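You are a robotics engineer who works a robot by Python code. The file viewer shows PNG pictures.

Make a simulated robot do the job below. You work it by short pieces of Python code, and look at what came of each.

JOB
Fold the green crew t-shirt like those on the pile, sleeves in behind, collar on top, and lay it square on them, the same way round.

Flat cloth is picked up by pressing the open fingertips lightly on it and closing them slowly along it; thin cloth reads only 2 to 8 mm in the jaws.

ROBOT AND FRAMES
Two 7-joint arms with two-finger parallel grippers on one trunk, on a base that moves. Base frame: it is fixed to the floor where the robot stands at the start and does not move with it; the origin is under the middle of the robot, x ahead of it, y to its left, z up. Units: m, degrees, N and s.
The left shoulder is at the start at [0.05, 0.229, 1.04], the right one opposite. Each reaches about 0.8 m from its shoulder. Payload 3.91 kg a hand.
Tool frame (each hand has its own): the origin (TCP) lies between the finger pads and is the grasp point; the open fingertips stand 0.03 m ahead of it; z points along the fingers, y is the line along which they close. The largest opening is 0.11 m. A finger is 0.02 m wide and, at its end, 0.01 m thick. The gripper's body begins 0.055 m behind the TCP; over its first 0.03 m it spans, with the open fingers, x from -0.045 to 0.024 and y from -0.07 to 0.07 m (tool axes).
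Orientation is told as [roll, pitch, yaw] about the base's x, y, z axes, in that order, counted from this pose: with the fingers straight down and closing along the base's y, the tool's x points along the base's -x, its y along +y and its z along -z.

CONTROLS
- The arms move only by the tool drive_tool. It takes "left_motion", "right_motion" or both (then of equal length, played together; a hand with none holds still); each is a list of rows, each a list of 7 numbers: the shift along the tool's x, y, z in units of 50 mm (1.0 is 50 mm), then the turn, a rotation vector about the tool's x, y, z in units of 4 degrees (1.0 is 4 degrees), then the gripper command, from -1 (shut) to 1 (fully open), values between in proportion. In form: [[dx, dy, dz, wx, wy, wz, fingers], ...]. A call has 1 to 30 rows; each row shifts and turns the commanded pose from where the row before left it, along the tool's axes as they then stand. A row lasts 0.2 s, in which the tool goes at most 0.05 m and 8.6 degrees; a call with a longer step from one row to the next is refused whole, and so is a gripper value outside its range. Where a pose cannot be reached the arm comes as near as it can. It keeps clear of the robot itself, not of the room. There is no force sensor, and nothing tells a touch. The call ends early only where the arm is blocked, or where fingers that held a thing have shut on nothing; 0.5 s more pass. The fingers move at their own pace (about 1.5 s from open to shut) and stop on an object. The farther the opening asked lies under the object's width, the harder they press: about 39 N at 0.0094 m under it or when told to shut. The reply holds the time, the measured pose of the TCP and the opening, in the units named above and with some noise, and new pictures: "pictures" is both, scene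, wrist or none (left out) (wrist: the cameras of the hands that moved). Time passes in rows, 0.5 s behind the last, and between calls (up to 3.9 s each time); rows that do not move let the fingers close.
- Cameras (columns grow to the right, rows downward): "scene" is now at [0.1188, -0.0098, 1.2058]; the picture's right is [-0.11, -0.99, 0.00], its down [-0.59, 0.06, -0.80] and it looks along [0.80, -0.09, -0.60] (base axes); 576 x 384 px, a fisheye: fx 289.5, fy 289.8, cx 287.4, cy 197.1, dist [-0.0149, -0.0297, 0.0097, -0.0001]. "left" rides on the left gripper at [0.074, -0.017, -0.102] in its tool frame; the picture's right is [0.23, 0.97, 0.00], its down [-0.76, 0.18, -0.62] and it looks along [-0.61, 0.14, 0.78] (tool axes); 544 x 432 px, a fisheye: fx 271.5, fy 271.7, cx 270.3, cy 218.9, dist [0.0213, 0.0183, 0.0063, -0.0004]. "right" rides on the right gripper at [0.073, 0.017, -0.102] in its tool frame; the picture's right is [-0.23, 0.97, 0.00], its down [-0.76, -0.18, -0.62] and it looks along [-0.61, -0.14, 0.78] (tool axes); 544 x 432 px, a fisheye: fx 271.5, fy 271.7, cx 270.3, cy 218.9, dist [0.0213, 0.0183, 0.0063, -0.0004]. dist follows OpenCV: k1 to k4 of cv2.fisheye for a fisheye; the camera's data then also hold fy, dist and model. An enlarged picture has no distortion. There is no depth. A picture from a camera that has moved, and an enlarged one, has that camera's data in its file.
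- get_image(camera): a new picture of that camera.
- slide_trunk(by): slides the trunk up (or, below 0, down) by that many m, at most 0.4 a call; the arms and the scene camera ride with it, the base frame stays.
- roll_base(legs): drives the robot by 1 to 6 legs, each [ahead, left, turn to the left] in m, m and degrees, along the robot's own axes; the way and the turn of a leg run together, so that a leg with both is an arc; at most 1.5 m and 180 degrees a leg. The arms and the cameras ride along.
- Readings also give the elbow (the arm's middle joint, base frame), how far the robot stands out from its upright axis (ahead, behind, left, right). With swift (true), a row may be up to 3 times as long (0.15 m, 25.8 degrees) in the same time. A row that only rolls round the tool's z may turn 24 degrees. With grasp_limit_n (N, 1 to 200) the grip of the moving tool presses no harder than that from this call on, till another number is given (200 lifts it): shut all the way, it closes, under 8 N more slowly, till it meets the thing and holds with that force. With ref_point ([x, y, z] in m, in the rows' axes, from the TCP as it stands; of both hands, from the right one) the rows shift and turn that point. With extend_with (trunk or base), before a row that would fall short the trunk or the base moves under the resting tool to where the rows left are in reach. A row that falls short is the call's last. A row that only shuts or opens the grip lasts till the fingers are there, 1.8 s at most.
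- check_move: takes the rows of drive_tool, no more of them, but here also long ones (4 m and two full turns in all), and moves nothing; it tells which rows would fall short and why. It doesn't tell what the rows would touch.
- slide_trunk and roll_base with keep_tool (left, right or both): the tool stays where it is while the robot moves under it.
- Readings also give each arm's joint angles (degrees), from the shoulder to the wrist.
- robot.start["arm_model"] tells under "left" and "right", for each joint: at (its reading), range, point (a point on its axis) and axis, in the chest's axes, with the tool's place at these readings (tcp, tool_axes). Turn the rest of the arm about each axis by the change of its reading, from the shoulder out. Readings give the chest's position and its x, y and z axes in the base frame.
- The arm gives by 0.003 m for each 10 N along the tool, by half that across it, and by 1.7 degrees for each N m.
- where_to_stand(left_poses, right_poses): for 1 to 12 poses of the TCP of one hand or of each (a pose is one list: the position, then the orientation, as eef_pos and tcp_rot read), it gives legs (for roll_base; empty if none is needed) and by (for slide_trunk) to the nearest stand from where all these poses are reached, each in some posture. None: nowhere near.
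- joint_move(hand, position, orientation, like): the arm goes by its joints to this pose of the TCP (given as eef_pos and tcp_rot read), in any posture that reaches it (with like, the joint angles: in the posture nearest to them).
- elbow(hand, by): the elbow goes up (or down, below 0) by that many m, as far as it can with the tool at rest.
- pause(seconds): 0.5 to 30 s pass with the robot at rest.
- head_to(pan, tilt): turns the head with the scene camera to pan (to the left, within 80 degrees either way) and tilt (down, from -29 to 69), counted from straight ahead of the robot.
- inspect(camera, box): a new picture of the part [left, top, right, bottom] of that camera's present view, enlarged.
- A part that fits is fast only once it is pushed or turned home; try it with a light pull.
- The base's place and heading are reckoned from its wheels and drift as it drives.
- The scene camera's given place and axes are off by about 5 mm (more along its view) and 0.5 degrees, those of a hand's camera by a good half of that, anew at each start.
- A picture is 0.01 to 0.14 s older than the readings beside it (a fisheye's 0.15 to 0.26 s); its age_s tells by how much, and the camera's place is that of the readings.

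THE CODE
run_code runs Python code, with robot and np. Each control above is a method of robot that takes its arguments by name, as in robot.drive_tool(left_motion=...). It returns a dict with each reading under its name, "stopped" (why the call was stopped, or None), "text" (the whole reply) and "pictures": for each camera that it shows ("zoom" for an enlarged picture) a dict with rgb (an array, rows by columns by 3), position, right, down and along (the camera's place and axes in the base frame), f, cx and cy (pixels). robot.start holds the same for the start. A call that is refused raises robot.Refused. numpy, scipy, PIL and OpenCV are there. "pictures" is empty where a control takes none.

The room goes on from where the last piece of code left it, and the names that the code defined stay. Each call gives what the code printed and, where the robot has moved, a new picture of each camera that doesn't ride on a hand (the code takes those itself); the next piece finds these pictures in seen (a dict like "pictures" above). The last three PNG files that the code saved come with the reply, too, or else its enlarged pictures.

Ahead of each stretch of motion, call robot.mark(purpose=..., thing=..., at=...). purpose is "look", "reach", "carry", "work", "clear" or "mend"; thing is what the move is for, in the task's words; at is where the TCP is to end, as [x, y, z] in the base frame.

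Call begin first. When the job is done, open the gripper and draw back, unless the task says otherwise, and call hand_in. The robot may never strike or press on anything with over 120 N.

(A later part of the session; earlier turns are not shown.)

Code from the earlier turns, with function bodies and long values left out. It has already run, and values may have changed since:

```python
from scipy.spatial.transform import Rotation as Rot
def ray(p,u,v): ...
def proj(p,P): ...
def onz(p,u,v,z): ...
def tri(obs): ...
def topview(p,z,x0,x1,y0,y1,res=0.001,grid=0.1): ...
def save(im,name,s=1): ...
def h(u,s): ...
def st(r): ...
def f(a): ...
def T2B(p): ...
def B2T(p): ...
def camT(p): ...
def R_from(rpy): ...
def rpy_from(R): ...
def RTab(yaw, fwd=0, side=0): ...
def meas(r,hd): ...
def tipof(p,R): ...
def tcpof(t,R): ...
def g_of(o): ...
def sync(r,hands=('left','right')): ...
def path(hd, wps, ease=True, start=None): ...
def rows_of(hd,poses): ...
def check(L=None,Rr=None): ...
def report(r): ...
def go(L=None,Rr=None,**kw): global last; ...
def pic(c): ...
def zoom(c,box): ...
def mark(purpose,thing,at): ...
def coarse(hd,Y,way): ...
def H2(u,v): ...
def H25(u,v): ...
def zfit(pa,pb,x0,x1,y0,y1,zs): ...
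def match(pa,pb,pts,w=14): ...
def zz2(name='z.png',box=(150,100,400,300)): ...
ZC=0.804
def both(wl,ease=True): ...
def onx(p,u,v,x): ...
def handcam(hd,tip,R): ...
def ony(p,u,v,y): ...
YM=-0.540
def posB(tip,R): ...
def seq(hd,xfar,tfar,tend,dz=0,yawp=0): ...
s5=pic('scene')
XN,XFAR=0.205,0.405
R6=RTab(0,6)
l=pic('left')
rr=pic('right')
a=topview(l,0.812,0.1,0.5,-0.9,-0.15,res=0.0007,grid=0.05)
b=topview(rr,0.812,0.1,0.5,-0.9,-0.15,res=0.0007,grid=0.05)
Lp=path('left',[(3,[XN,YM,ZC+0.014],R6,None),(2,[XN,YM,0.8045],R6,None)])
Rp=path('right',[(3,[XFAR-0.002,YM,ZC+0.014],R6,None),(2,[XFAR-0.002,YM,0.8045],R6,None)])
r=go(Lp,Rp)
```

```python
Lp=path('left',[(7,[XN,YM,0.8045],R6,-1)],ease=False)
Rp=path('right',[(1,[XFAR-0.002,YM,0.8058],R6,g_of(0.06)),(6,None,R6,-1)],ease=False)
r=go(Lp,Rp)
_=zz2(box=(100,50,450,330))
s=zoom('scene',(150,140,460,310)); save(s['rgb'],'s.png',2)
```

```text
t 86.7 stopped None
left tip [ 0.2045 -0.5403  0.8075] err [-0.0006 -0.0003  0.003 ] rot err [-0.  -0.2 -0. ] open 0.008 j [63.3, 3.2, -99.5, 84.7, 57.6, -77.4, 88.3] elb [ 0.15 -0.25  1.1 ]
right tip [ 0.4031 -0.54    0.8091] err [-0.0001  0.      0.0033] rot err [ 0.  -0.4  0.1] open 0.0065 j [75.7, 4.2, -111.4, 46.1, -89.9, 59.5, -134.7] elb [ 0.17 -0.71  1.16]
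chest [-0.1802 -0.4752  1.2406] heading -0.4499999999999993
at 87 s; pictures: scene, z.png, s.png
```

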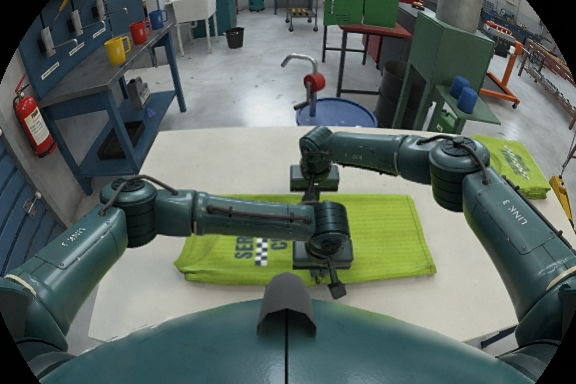

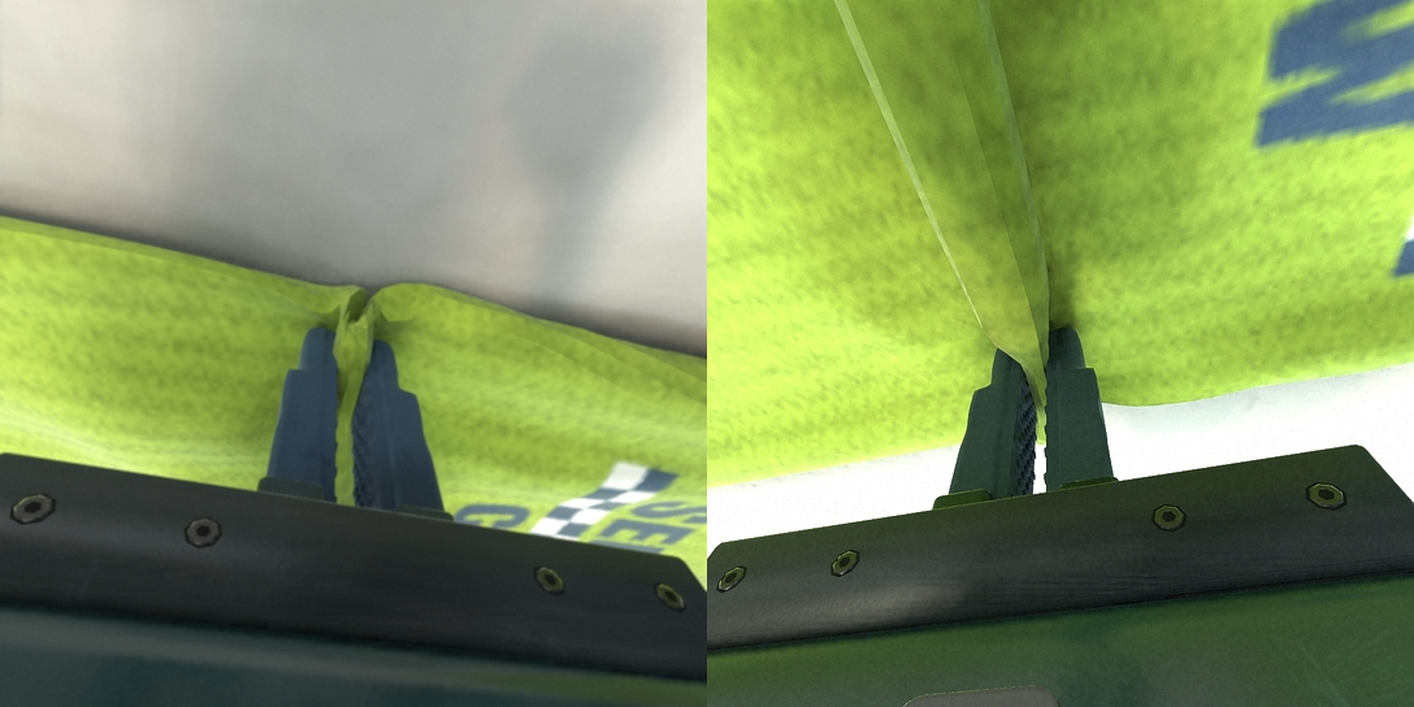

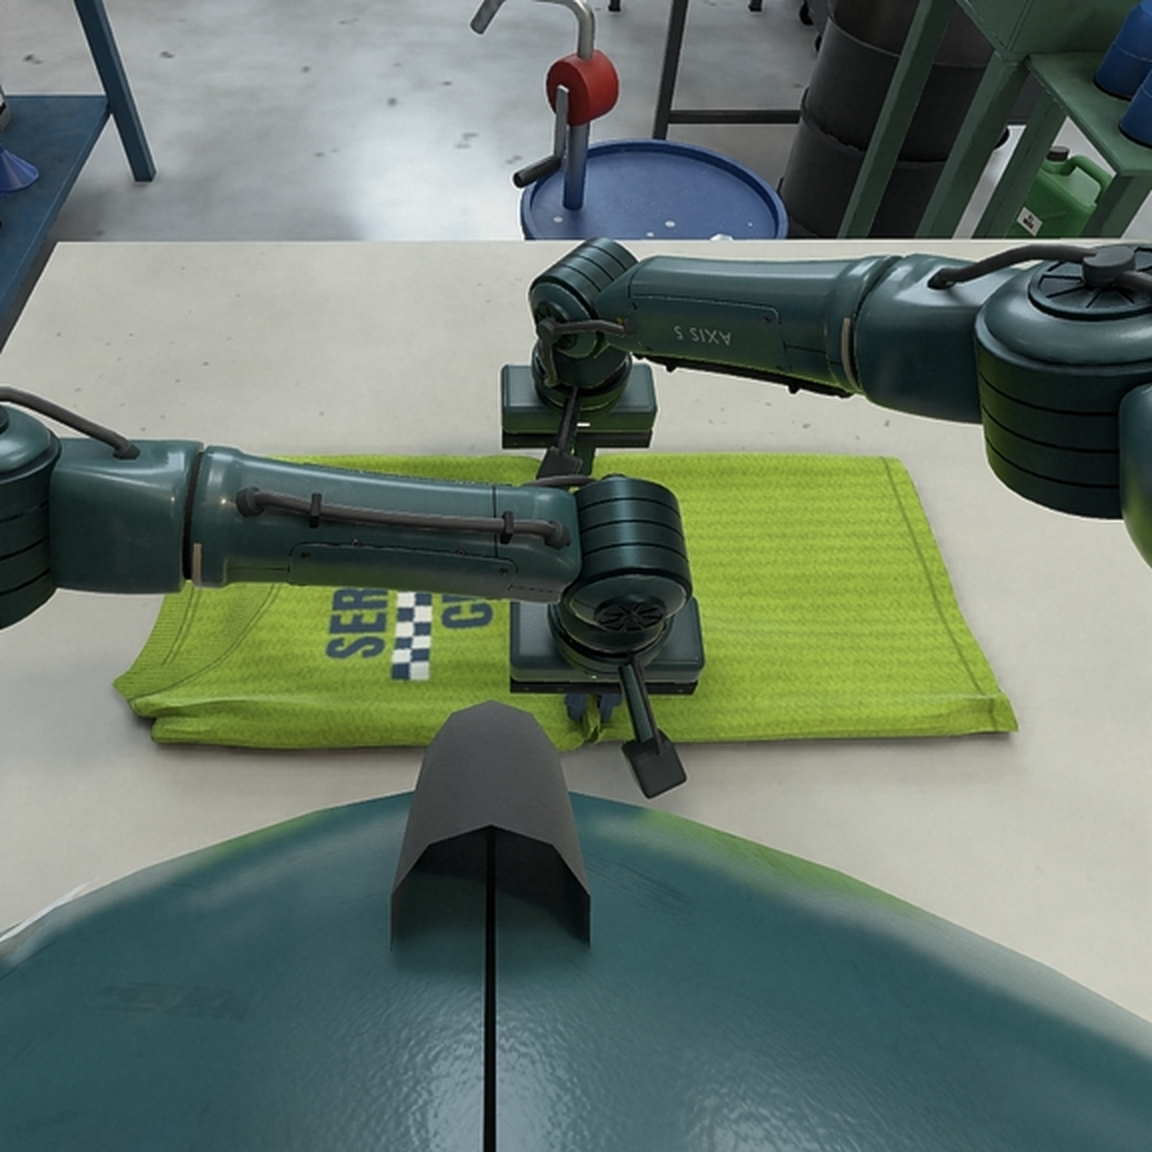

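```python
mark("work","green crew t-shirt",[0.40,YM,ZC+0.43])
Lp=path('left',[(2,[XN,YM,ZC+0.025],R6,None),(8,[XN-0.003,YM,ZC+0.20],R6,None)])
Rp=path('right',[(2,[XFAR-0.002,YM,ZC+0.025],R6,None),(8,[XFAR+0.001,YM,ZC+0.20],R6,None)])
r=go(Lp,Rp)
l=pic('left'); rr=pic('right'); save(np.hstack([l['rgb'],rr['rgb']]),'w.png',1.5)
s=zoom('scene',(180,110,430,310)); save(s['rgb'],'s.png',2)
```

```text
t 89.1 stopped None
left tip [ 0.2023 -0.5395  1.0044] err [0.0002 0.0005 0.0004] rot err [-0.1 -0.2  0.1] open 0.0076 j [80.6, 5.2, -84.5, 99.6, 75.3, -96.5, 93.4] elb [ 0.18 -0.24  1.19]
right tip [ 0.4059 -0.5401  1.0046] err [-0.0002 -0.0001  0.0006] rot err [ 0.1 -0.2  0.3] open 0.0065 j [96.3, 12.2, -105.6, 64.1, -82.8, 75.9, -129.7] elb [ 0.18 -0.75  1.27]
chest [-0.1789 -0.475   1.2431] heading -0.4499999999999993
at 90 s; pictures: scene, w.png, s.png
```

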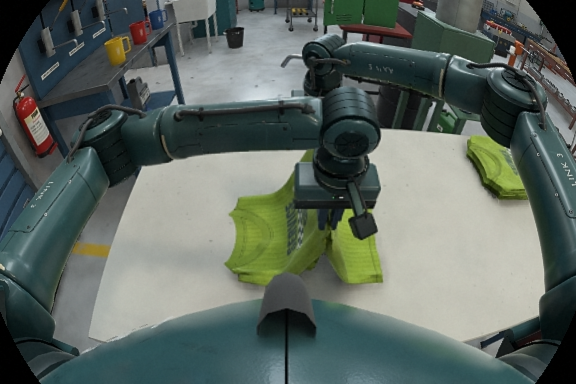

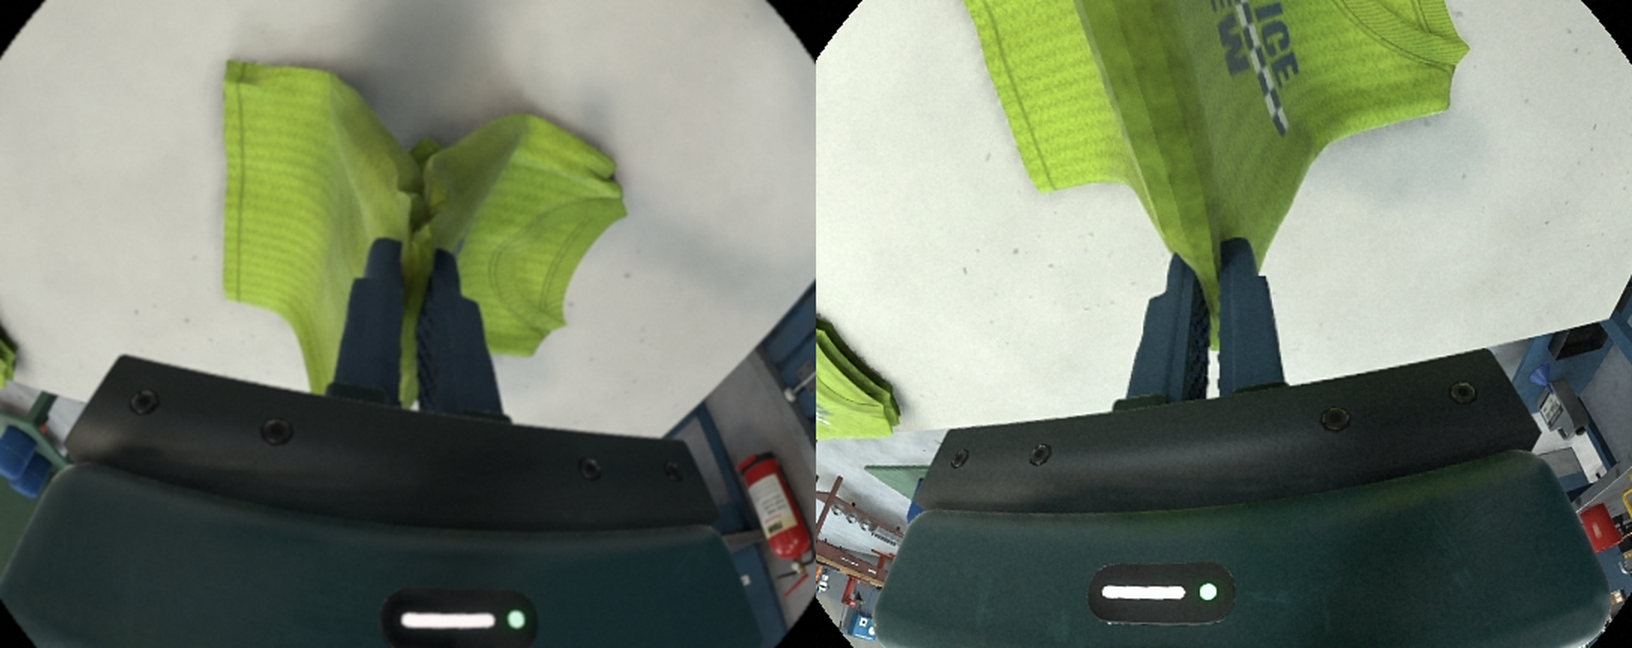

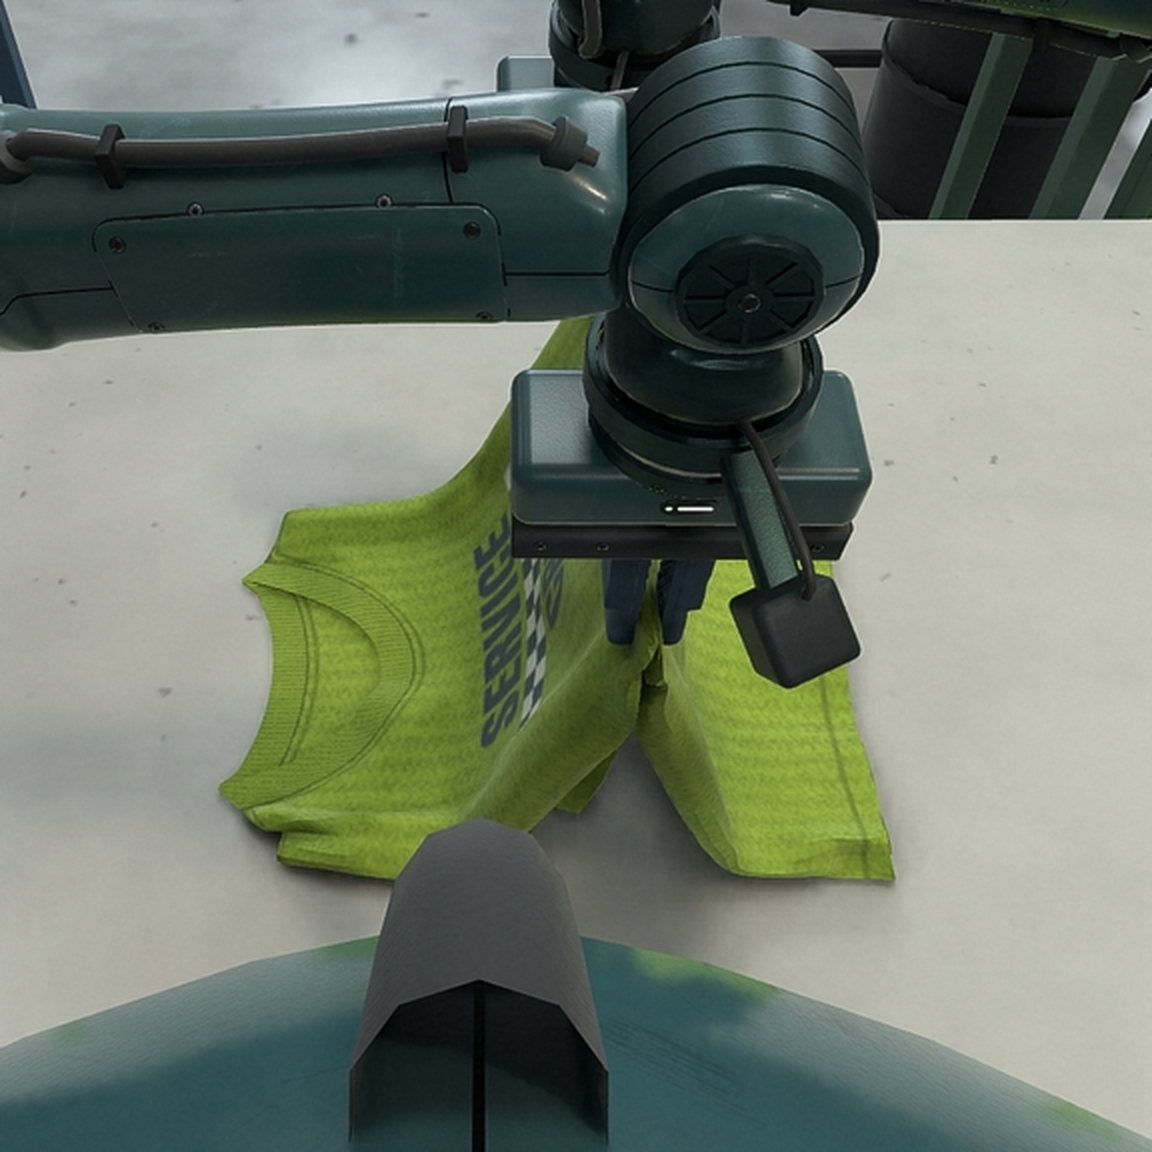

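```python
mark("carry","green crew t-shirt",[0.29,-0.577,ZC+0.45])
HW=0.102
def swing(hd):
    sg=1 if hd=='left' else -1
    w=[]
    c0=np.array([0.304,YM]); c1=np.array([0.29,-0.475])
    w.append((2,[c0[0]-sg*HW,YM,ZC+0.225],R6,None))
    w.append((6,[c0[0]-sg*HW,YM,ZC+0.365],R6,None))
    for n,a,z in [(3,8,0.395),(3,25,0.41),(3,45,0.42),(3,65,0.425),(3,82,0.43),(3,90,0.43)]:
        k=a/90; cc=c0*(1-k)+c1*k
        o=Rot.from_euler('z',-a,degrees=True).apply([-sg*HW,0,0])
        R=Rot.from_euler('z',-a,degrees=True).as_matrix()@RTab(0,6-3*k,16*k)
        w.append((n,[cc[0]+o[0],cc[1]+o[1],ZC+z],R,None))
    return path(hd,w)
Lp,Rp=swing('left'),swing('right')
print([round(float(np.linalg.norm(tipof(*a[:2])-tipof(*b[:2]))),4) for a,b in zip(Lp,Rp)]); print(np.round(Lp[-1][1],2))
check(Lp,Rp)
```

```text
[0.204, 0.204, 0.204, 0.204, 0.204, 0.204, 0.204, 0.204, 0.2038, 0.2037, 0.204, 0.2038, 0.2034, 0.204, 0.2042, 0.2041, 0.204, 0.2038, 0.2039, 0.204, 0.2036, 0.2036, 0.204, 0.2045, 0.2048, 0.204]
[[ 0.01  0.96  0.28]
 [ 1.    0.   -0.05]
 [-0.05  0.28 -0.96]]
left_motion 26 max step 0.027 max turn 6.7
right_motion 26 max step 0.027 max turn 6.7
every row is in reach
at 90 s; pictures: scene
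```

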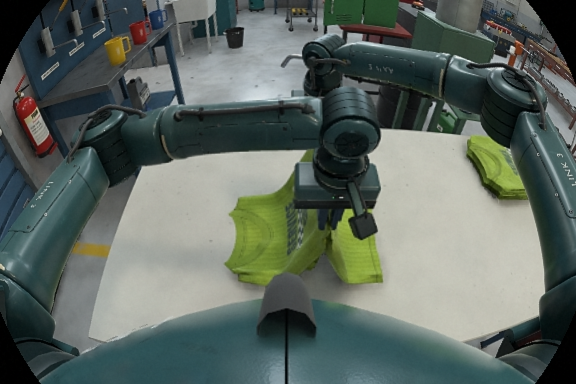

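```python
r=go(Lp,Rp)
l=pic('left'); rr=pic('right'); save(np.hstack([l['rgb'],rr['rgb']]),'w.png',1.5)
s=zoom('scene',(170,40,410,290)); save(s['rgb'],'s.png',2)
```

```text
t 95.4 stopped None
left tip [ 0.2899 -0.3731  1.2345] err [-0.     -0.0003  0.0005] rot err [0.4 0.1 0.2] open 0.0072 j [112.3, 32.3, -80.3, 98.6, 98.4, -99.7, -21.9] elb [ 0.12 -0.1   1.35]
right tip [ 0.29   -0.5772  1.2339] err [-0.     -0.0001 -0.0001] rot err [-0.2  0.   0.3] open 0.0065 j [130.8, 27.0, -104.4, 96.3, -69.7, 88.1, -24.9] elb [ 0.09 -0.83  1.42]
chest [-0.179  -0.4755  1.2407] heading -0.4499999999999993
at 96 s; pictures: scene, w.png, s.png
```

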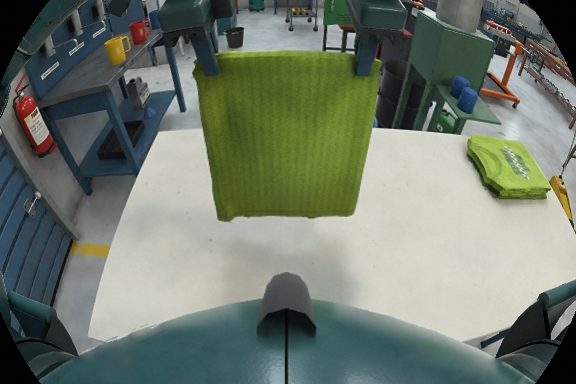

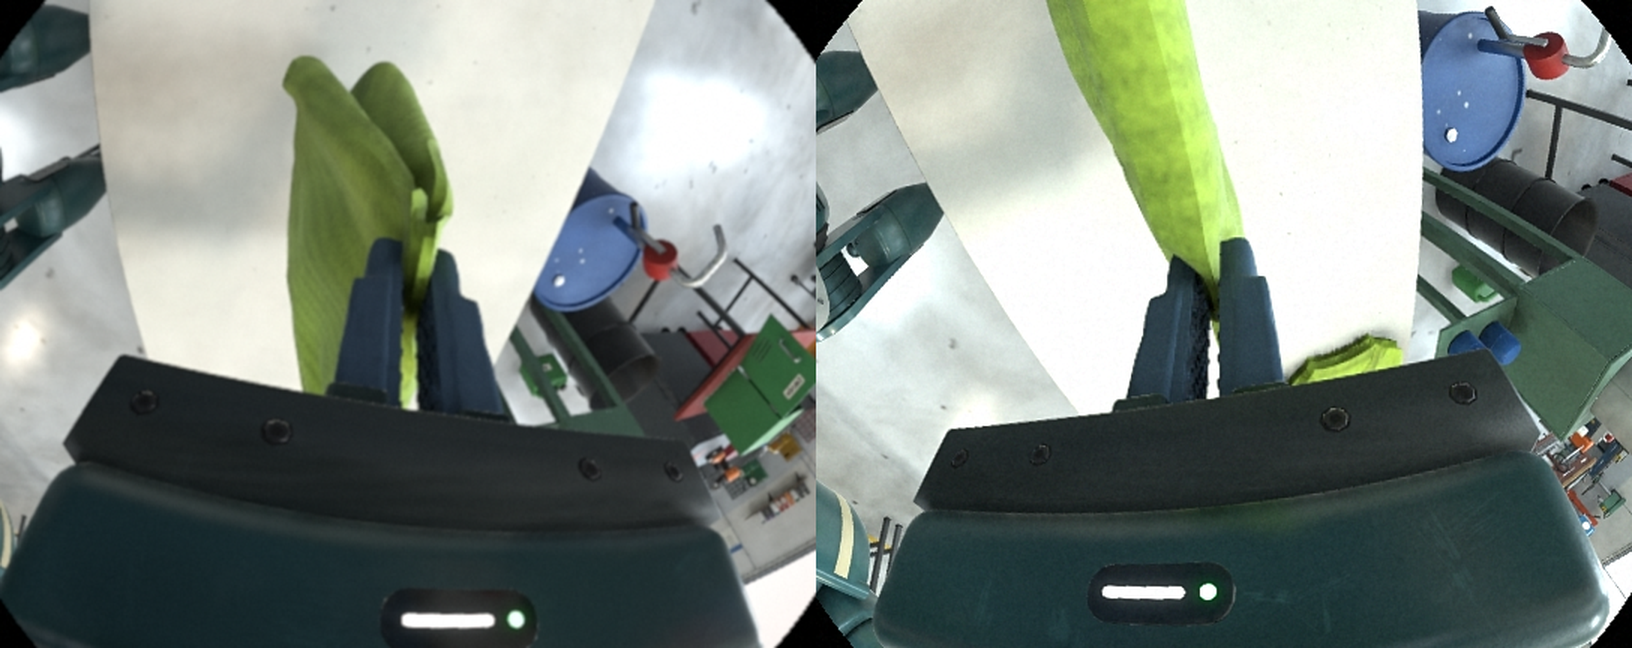

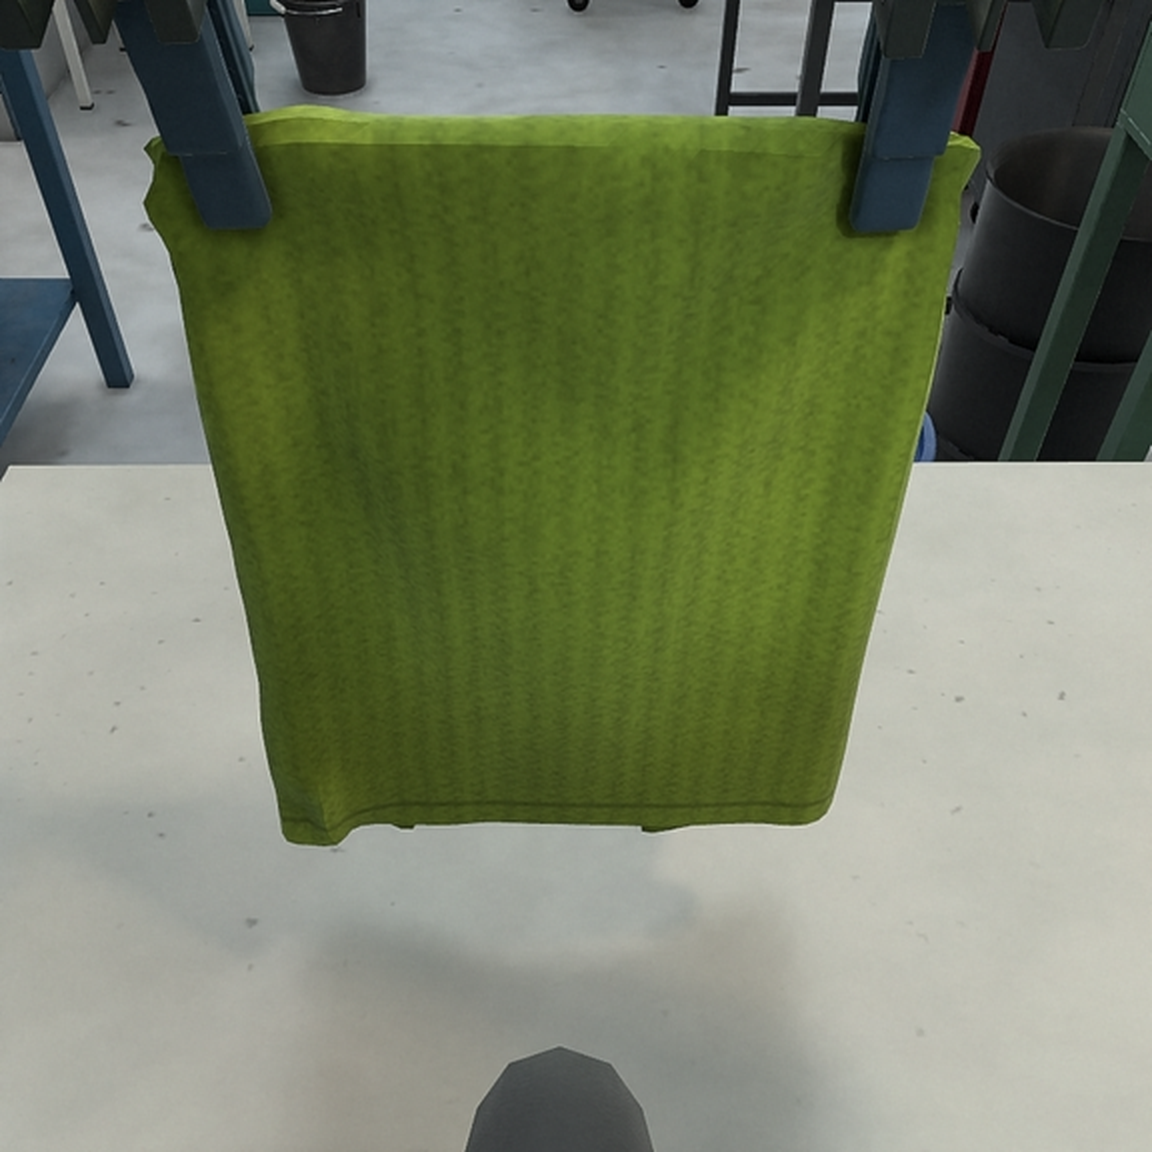

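```python
mark("carry","green crew t-shirt",[0.66,-1.38,ZC+0.46])
r=robot.roll_base(legs=[[-0.112,-1.121,0.45],[0,-0.471,90],[0.04,-0.555,0]])
print(r['stopped']); sync(r); report(r)
s6=pic('scene'); save(s6['rgb'],'s.png',2.5)
l=pic('left'); rr=pic('right'); save(np.hstack([l['rgb'],rr['rgb']]),'w.png',1.5)
save(topview(s6,0.835,0.25,0.9,-1.7,-1.0,res=0.0007,grid=0.05),'pile.png')
```

```text
stopped in leg 2: the robot was blocked (the scanner: something stands in the base's way); the commanded pose is now the measured one
t 111.8 stopped stopped in leg 2: the robot was blocked (the scanner: something stands in the base's way); the commanded pose is now the measured one
left tip [ 0.1322 -1.3869  1.234 ] err [0. 0. 0.] rot err [0. 0. 0.] open 0.0072 j [112.1, 32.5, -80.2, 98.7, 98.4, -99.4, -22.0] elb [-0.14 -1.21  1.35]
right tip [ 0.2231 -1.5694  1.2342] err [0. 0. 0.] rot err [0. 0. 0.] open 0.0065 j [130.8, 27.0, -104.4, 96.3, -69.6, 88.1, -24.9] elb [ 0.15 -1.89  1.42]
chest [-0.2422 -1.6873  1.2405] heading 26.15
at 112 s; pictures: scene, s.png, w.png, pile.png
```

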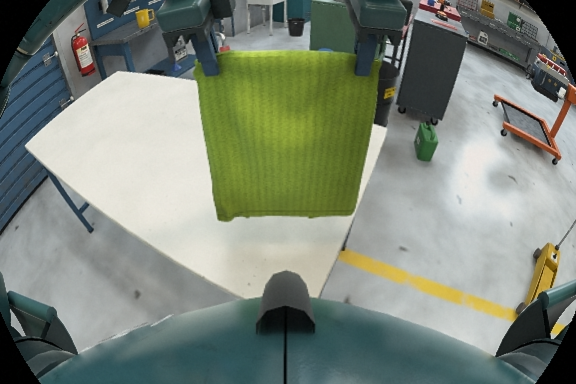

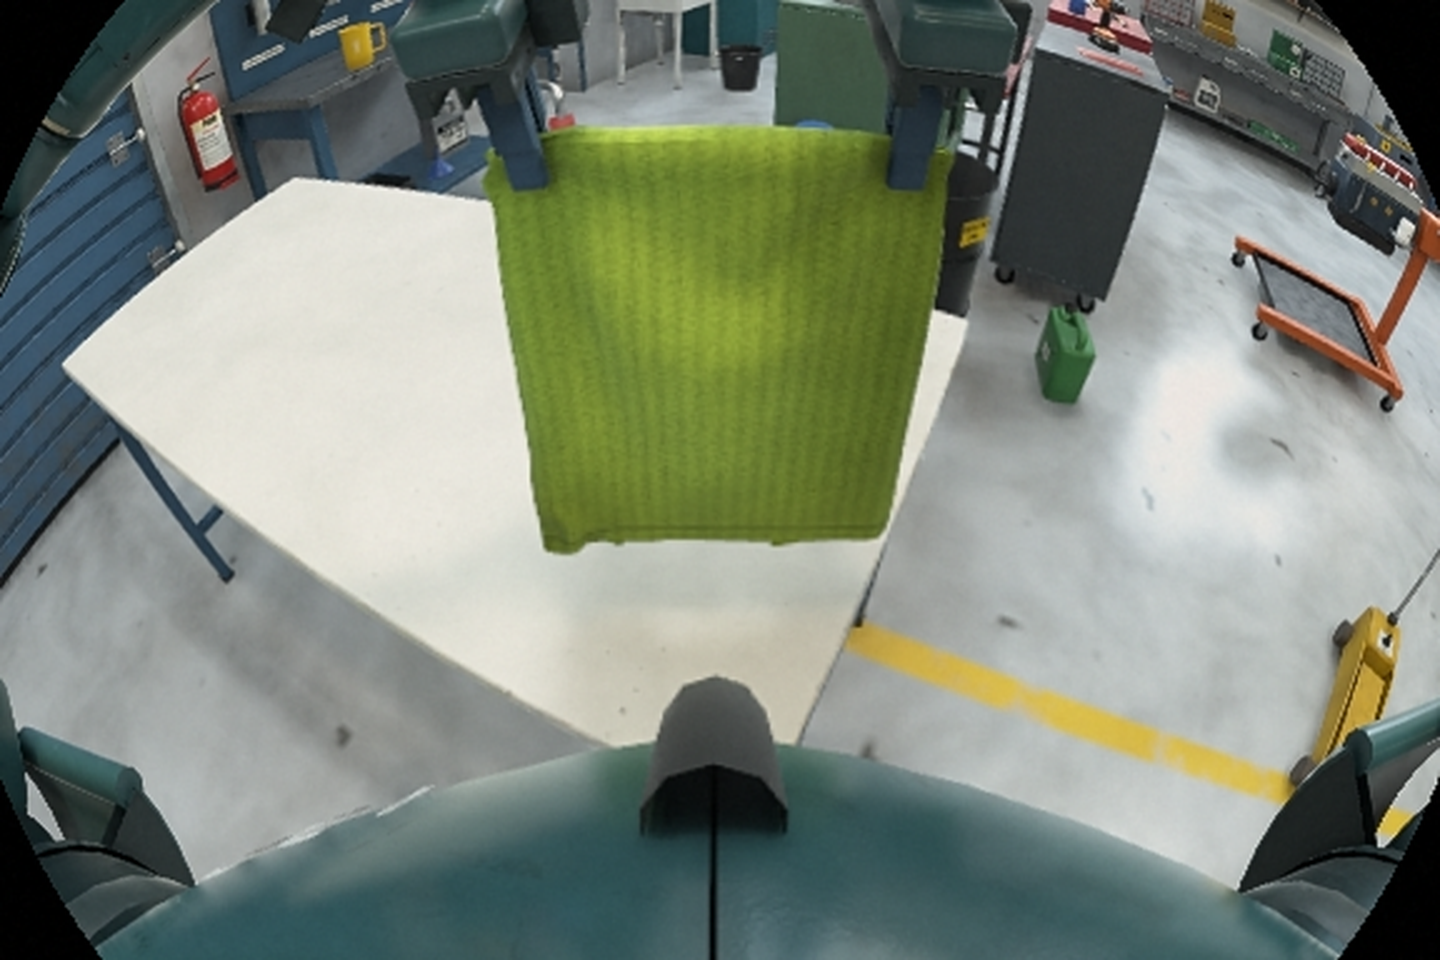

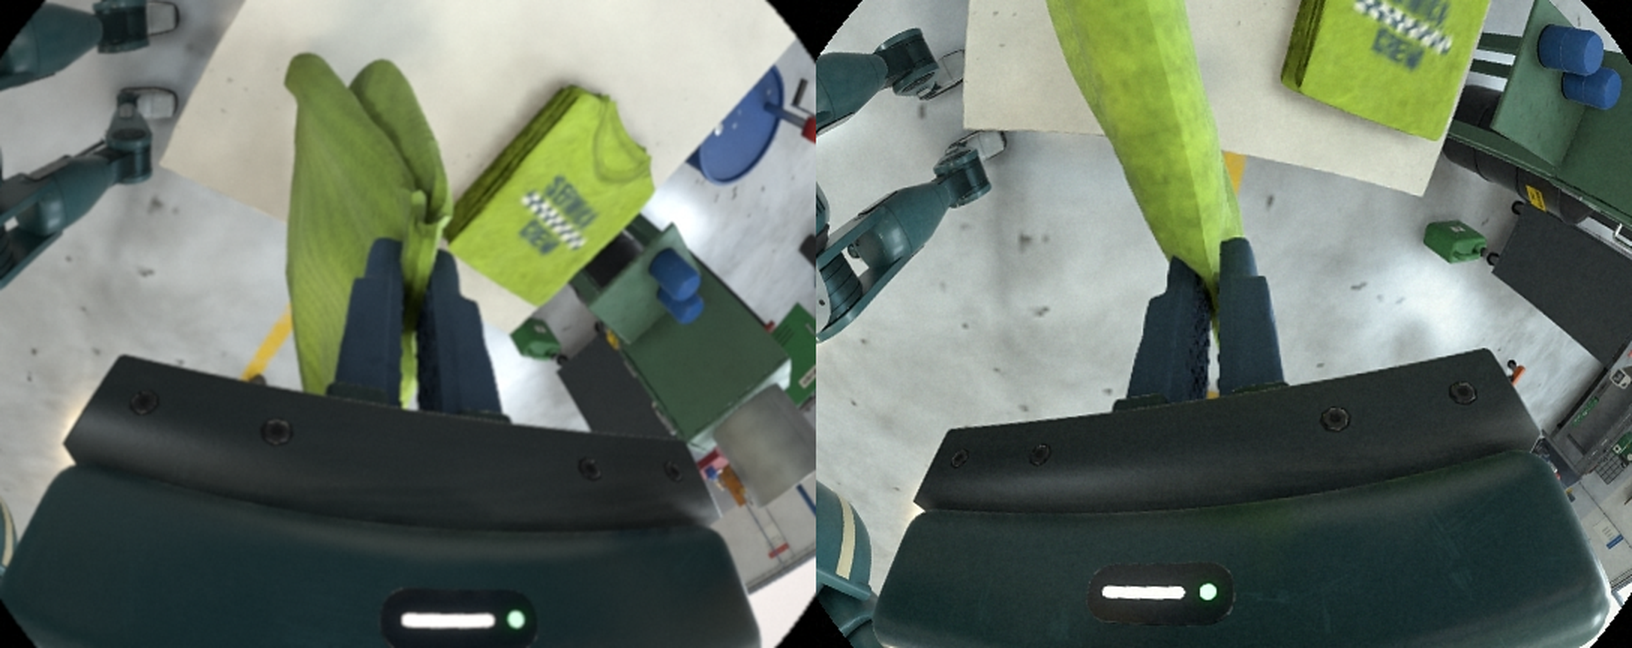

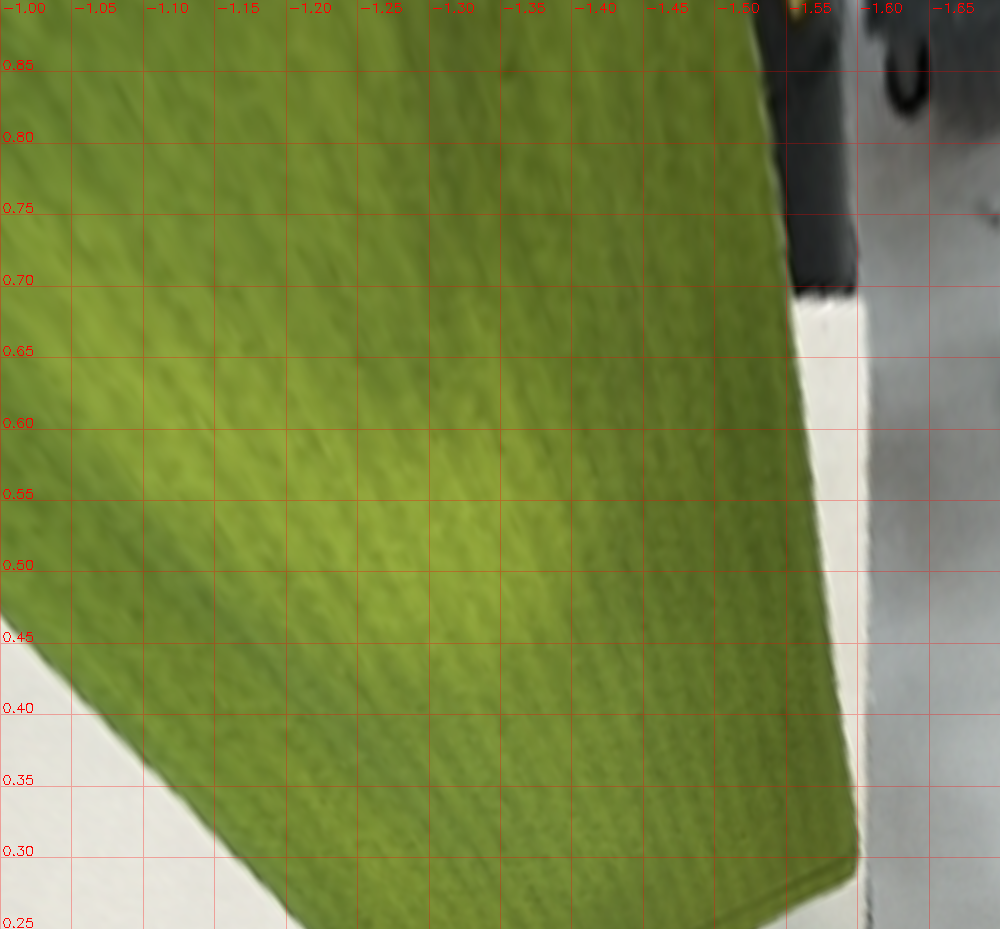

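```python
print(r['text'])
def HL(u,v): return h(u,1.5),h(v,1.5)
def HR(u,v): return h(u-816,1.5),h(v,1.5)
print('near corner',tri([(l,*HL(159,163)),(rr,*HR(964,128))]), f(onz(l,*HL(159,163),0.802)),f(onz(rr,*HR(964,128),0.802)))
print('far corner',f(onz(rr,*HR(1422,196),0.802)),f(onz(s6,*H25(968,318),0.79)))
print('left corner',f(onz(s6,*H25(63,366),0.79)))
print('foot',f(onz(s6,*H25(858,625),0.0)))
a=topview(l,0.848,0.3,0.8,-1.65,-1.05,res=0.0008,grid=0.05); b=topview(rr,0.848,0.3,0.8,-1.65,-1.05,res=0.0008,grid=0.05)
save(np.hstack([a,b]),'t.png')
l6,r6=l,rr
```

```text
time: 111.8
left_eef_pos: [0.9034, -1.0854, 1.2628]
left_tcp_rot: [15.9, -2.9, -52.0]
left_opening: 0.0072
left_joint angles: [112.1, 32.5, -80.2, 98.7, 98.4, -99.4, -22.0]
left_elbow: [0.6088, -0.9712, 1.346]
right_eef_pos: [1.0312, -1.2442, 1.263]
right_tcp_rot: [15.9, -3.0, -51.9]
right_opening: 0.0065
right_joint angles: [130.8, 27.0, -104.4, 96.3, -69.6, 88.1, -24.9]
right_elbow: [1.0391, -1.564, 1.423]
trunk travel left (down, up): [-0.461, 0.042]
robot x, y, heading: [0.6109, -1.4553, 38.5]
stands out: [0.5, 0.3, 0.44, 0.42]
chest position: [0.6093, -1.4551, 1.2405]
chest axes: [[0.7827, 0.6225, -0.0001], [-0.6225, 0.7827, 0.0], [0.0001, 0.0001, 1.0]]
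head pan, tilt: [-0.1, 50.0]
stopped in leg 2: the robot was blocked (the scanner: something stands in the base's way); the commanded pose is now the measured one
near corner (array([ 0.00490031, -1.59932182,  0.7947947 ]), [array([-0.2,  0.1]), array([ 0.2, -0.1])]) [ 0.0058 -1.5956  0.802 ] [ 0.0066 -1.5984  0.802 ]
far corner [ 0.7602 -1.5984  0.802 ] [ 0.765  -1.6011  0.79  ]
left corner [ 0.0116 -0.021   0.79  ]
foot [ 0.6925 -1.5732  0.    ]
at 112 s; pictures: t.png
```

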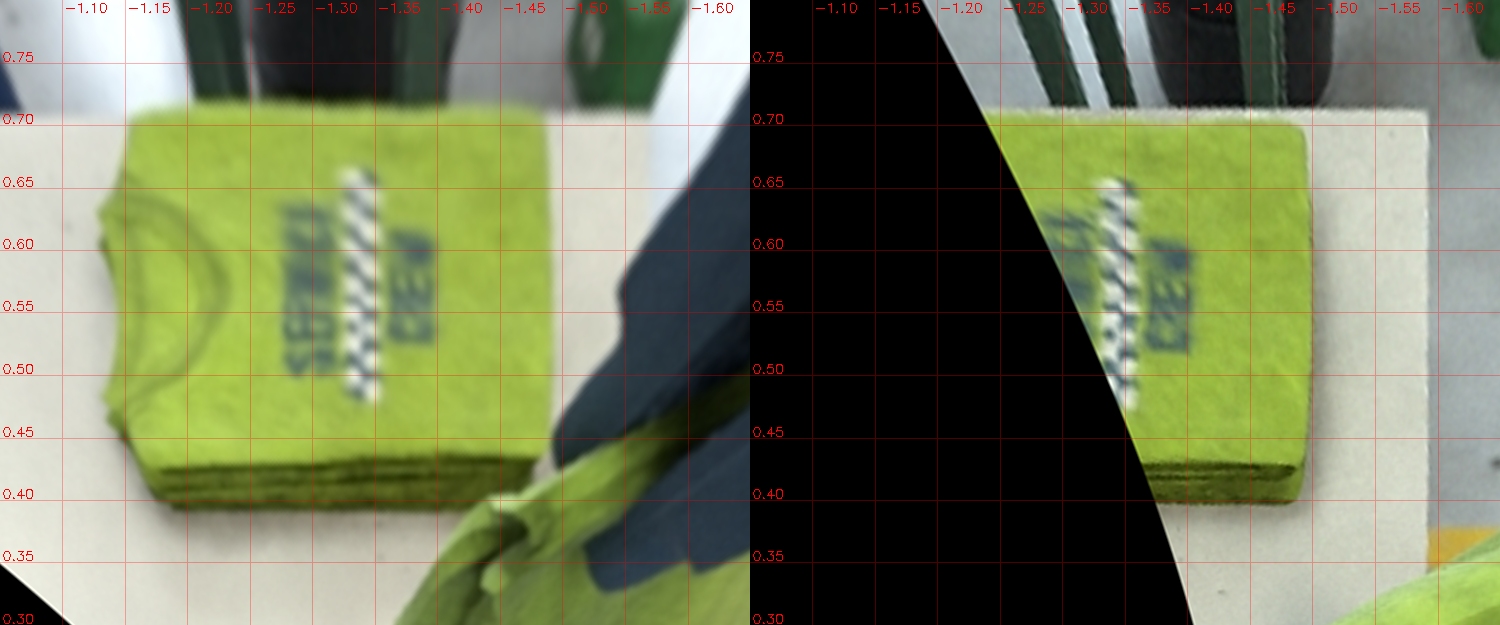

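```python
def basepose(r):
    x,y,hh=r['robot x, y, heading']; p=B2T([x,y,0]); return np.array([p[0],p[1],hh-12.35])
def leg(a,b):
    d=Rot.from_euler('z',-a[2],degrees=True).apply([b[0]-a[0],b[1]-a[1],0]); t=np.radians(b[2]-a[2])
    d=Rot.from_euler('z',-t/2).apply(d)/(np.sinc(t/2/np.pi))
    return [float(d[0]),float(d[1]),float(b[2]-a[2])]
a=basepose(r); b=np.array([0.03,-2.01,90]); c=np.array([0.566,-1.915,90])
legs=[leg(a,b),leg(b,c)]; print(a,legs)
mark("carry","green crew t-shirt",[0.667,-1.445,ZC+0.46])
r=robot.roll_base(legs=legs)
print(r['stopped']); sync(r); report(r); print(basepose(r))
s7=pic('scene'); save(s7['rgb'],'s.png',2.5)
l=pic('left'); rr=pic('right'); save(np.hstack([l['rgb'],rr['rgb']]),'w.png',1.5)
a=topview(l,0.856,0.3,0.8,-1.65,-1.05,res=0.0008,grid=0.05); b=topview(rr,0.856,0.3,0.8,-1.65,-1.05,res=0.0008,grid=0.05)
save(np.hstack([a,b]),'t.png')
```

```text
[-0.24067857 -1.68788173 26.15      ] [[-0.137250338774361, -0.42155189045787506, 63.85], [0.09499999999999988, -0.5359999999999999, 0.0]]
None
t 120.9 stopped None
left tip [ 0.4297 -1.4417  1.2338] err [0. 0. 0.] rot err [0. 0. 0.] open 0.0072 j [112.1, 32.5, -80.2, 98.7, 98.4, -99.4, -22.0] elb [ 0.16 -1.61  1.35]
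right tip [ 0.6336 -1.4383  1.2341] err [0. 0. 0.] rot err [0. 0. 0.] open 0.0065 j [130.8, 27.0, -104.4, 96.3, -69.6, 88.1, -24.8] elb [ 0.89 -1.64  1.42]
chest [ 0.5403 -1.909   1.2406] heading 90.55000000000001
[ 0.53946542 -1.9081381  90.55      ]
at 122 s; pictures: scene, s.png, w.png, t.png
```

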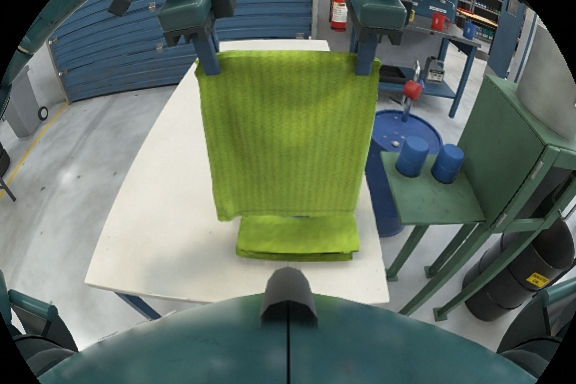

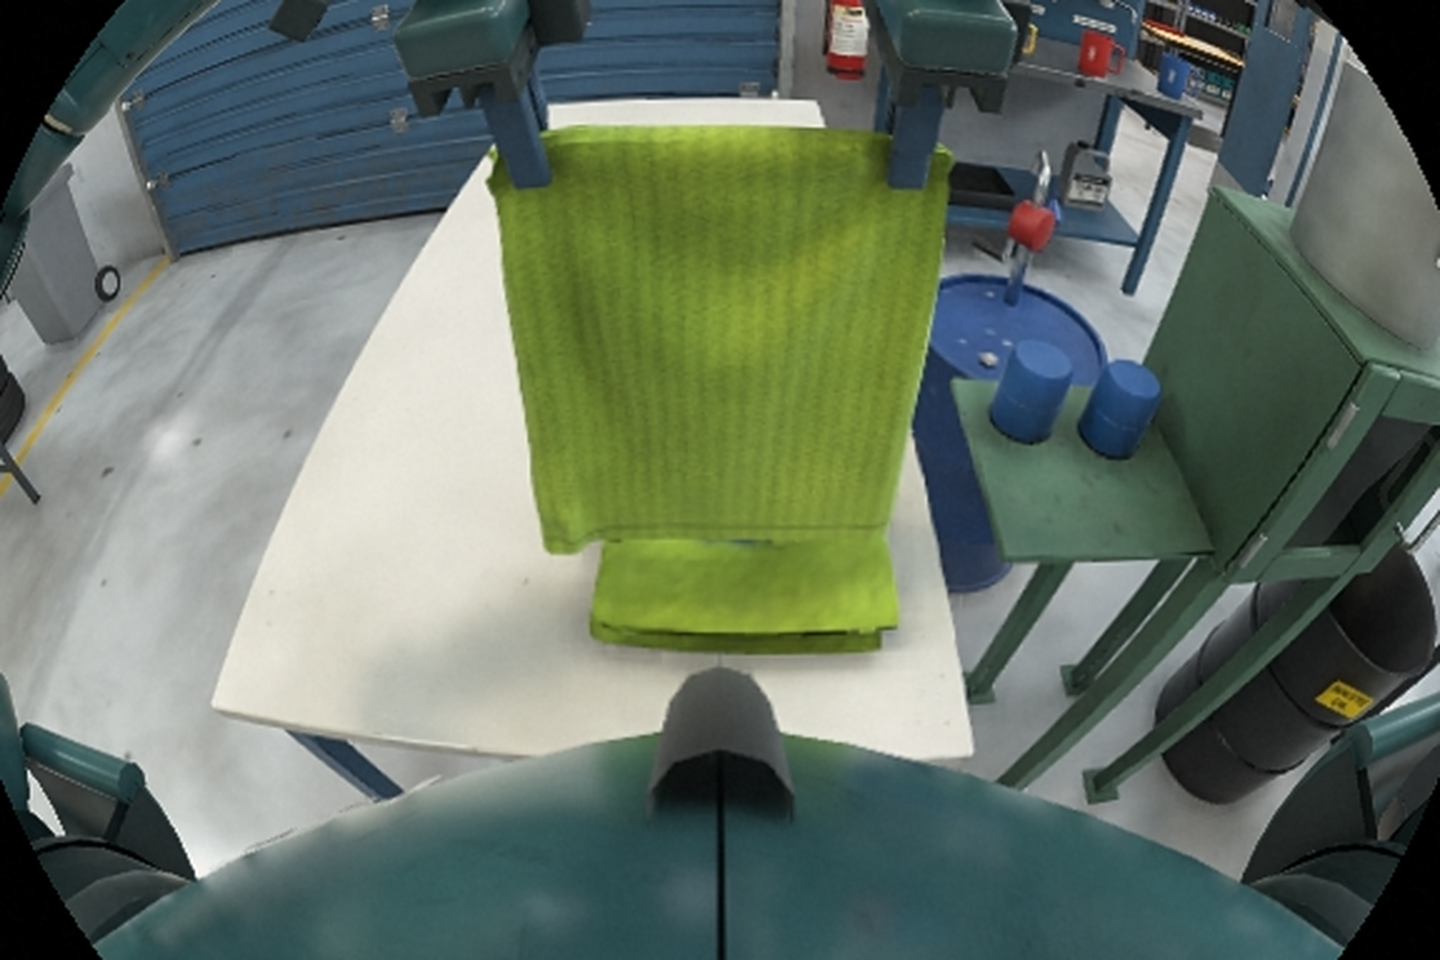

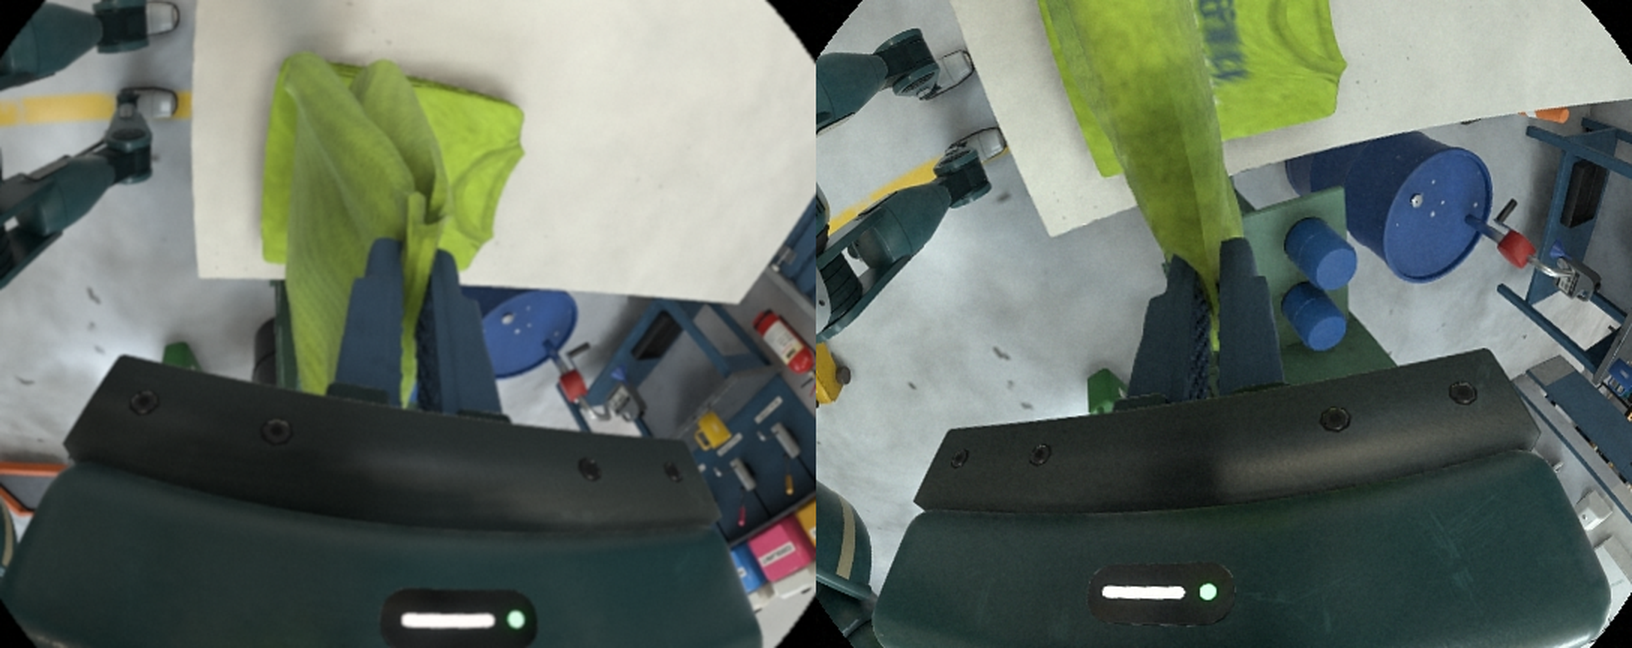

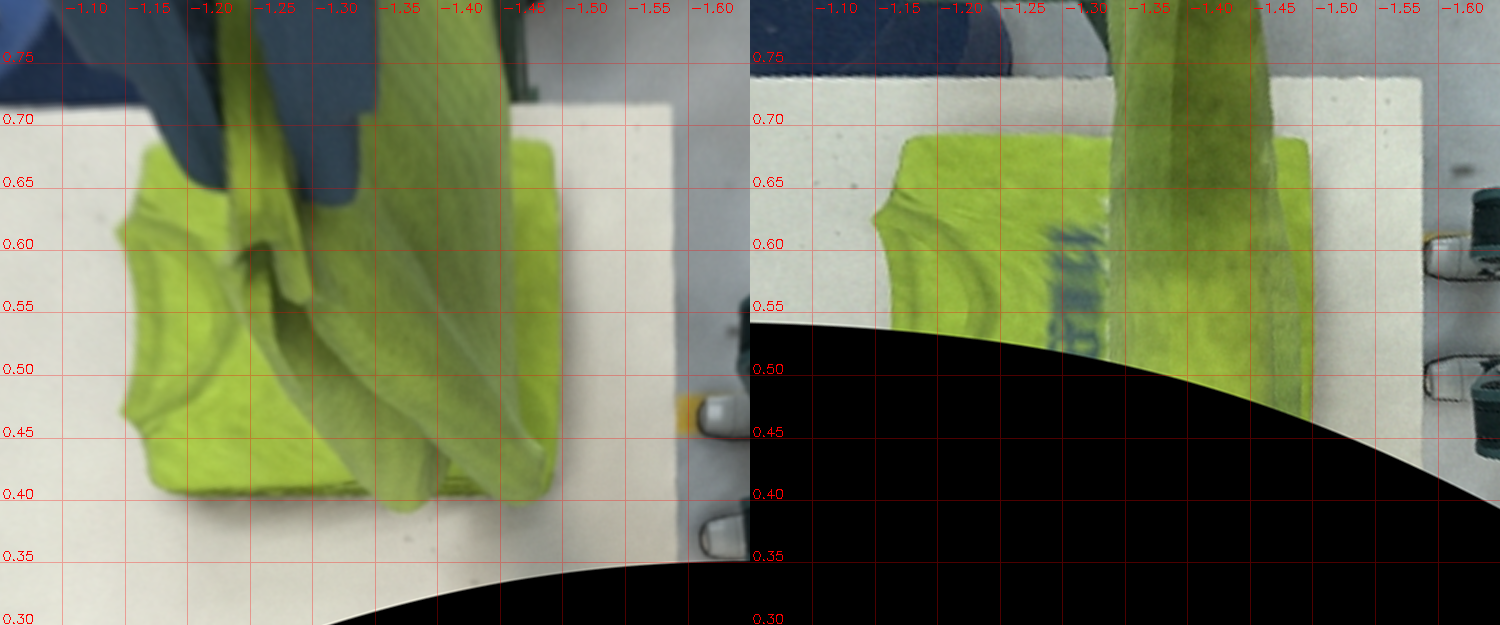

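```python
l7,r7=l,rr
zl=zoom('left',(160,10,380,200)); zr=zoom('right',(130,0,370,180)); zs_=zoom('scene',(200,170,380,280))
save(zl['rgb'],'zl.png',2); save(zr['rgb'],'zr.png',2); save(zs_['rgb'],'zs.png',2)
print('collar tip R',tri([(l,*HL(493,237)),(rr,*HR(1346,66))]))
print('fold corner R',tri([(l,*HL(263,260)),(rr,*HR(1103,176)),]), f(onz(s7,*H25(899,625),0.842)))
print('table corner',tri([(l,*HL(199,277)),(rr,*HR(1052,237))]), f(onz(s7,*H25(973,753),0.79)),f(onz(s7,*H25(212,706),0.79)))
print('hem corner',tri([(l,*HL(303,56)),(s7,*H25(546,550))]))
for uv in [(546,550),(886,538),(620,543),(777,545),(488,178),(952,156),(530,188),(907,188)]:
    print(uv,[f(ony(s7,*H25(*uv),y)) for y in (-1.46,-1.44,-1.40)])
```

```text
collar tip R (array([ 0.63052487, -1.12645854,  0.82832594]), [array([-1.7, -0.3]), array([ 1.9, -0.5])])
fold corner R (array([ 0.68743153, -1.49256011,  0.85145279]), [array([-0.6,  0.2]), array([ 0.7, -0.4])]) [ 0.6935 -1.4933  0.842 ]
table corner (array([ 0.75940193, -1.59797751,  0.79757599]), [array([-0.5,  0.2]), array([ 0.4, -0.4])]) [ 0.7625 -1.5994  0.79  ] [ 0.0044 -1.5969  0.79  ]
hem corner (array([ 0.39563248, -1.47160553,  0.9207522 ]), [array([0.2, 0.5]), array([-0.3,  0.2])])
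(546, 550) [array([ 0.3914, -1.46  ,  0.905 ]), array([ 0.3827, -1.44  ,  0.8767]), array([ 0.3654, -1.4   ,  0.8202])]
(886, 538) [array([ 0.6697, -1.46  ,  0.9257]), array([ 0.6774, -1.44  ,  0.8986]), array([ 0.6928, -1.4   ,  0.8445])]
(620, 543) [array([ 0.4554, -1.46  ,  0.9167]), array([ 0.4505, -1.44  ,  0.8891]), array([ 0.4407, -1.4   ,  0.834 ])]
(777, 545) [array([ 0.5819, -1.46  ,  0.916 ]), array([ 0.5844, -1.44  ,  0.8884]), array([ 0.5895, -1.4   ,  0.8332])]
(488, 178) [array([ 0.4152, -1.46  ,  1.2337]), array([ 0.408 , -1.44  ,  1.2248]), array([ 0.3934, -1.4   ,  1.2068])]
(952, 156) [array([ 0.6537, -1.46  ,  1.2477]), array([ 0.6604, -1.44  ,  1.2396]), array([ 0.6739, -1.4   ,  1.2233])]
(530, 188) [array([ 0.4372, -1.46  ,  1.2256]), array([ 0.4312, -1.44  ,  1.2162]), array([ 0.4193, -1.4   ,  1.1973])]
(907, 188) [array([ 0.6325, -1.46  ,  1.2264]), array([ 0.638, -1.44 ,  1.217]), array([ 0.649 , -1.4   ,  1.1983])]
at 122 s; pictures: zl.png, zr.png, zs.png
```

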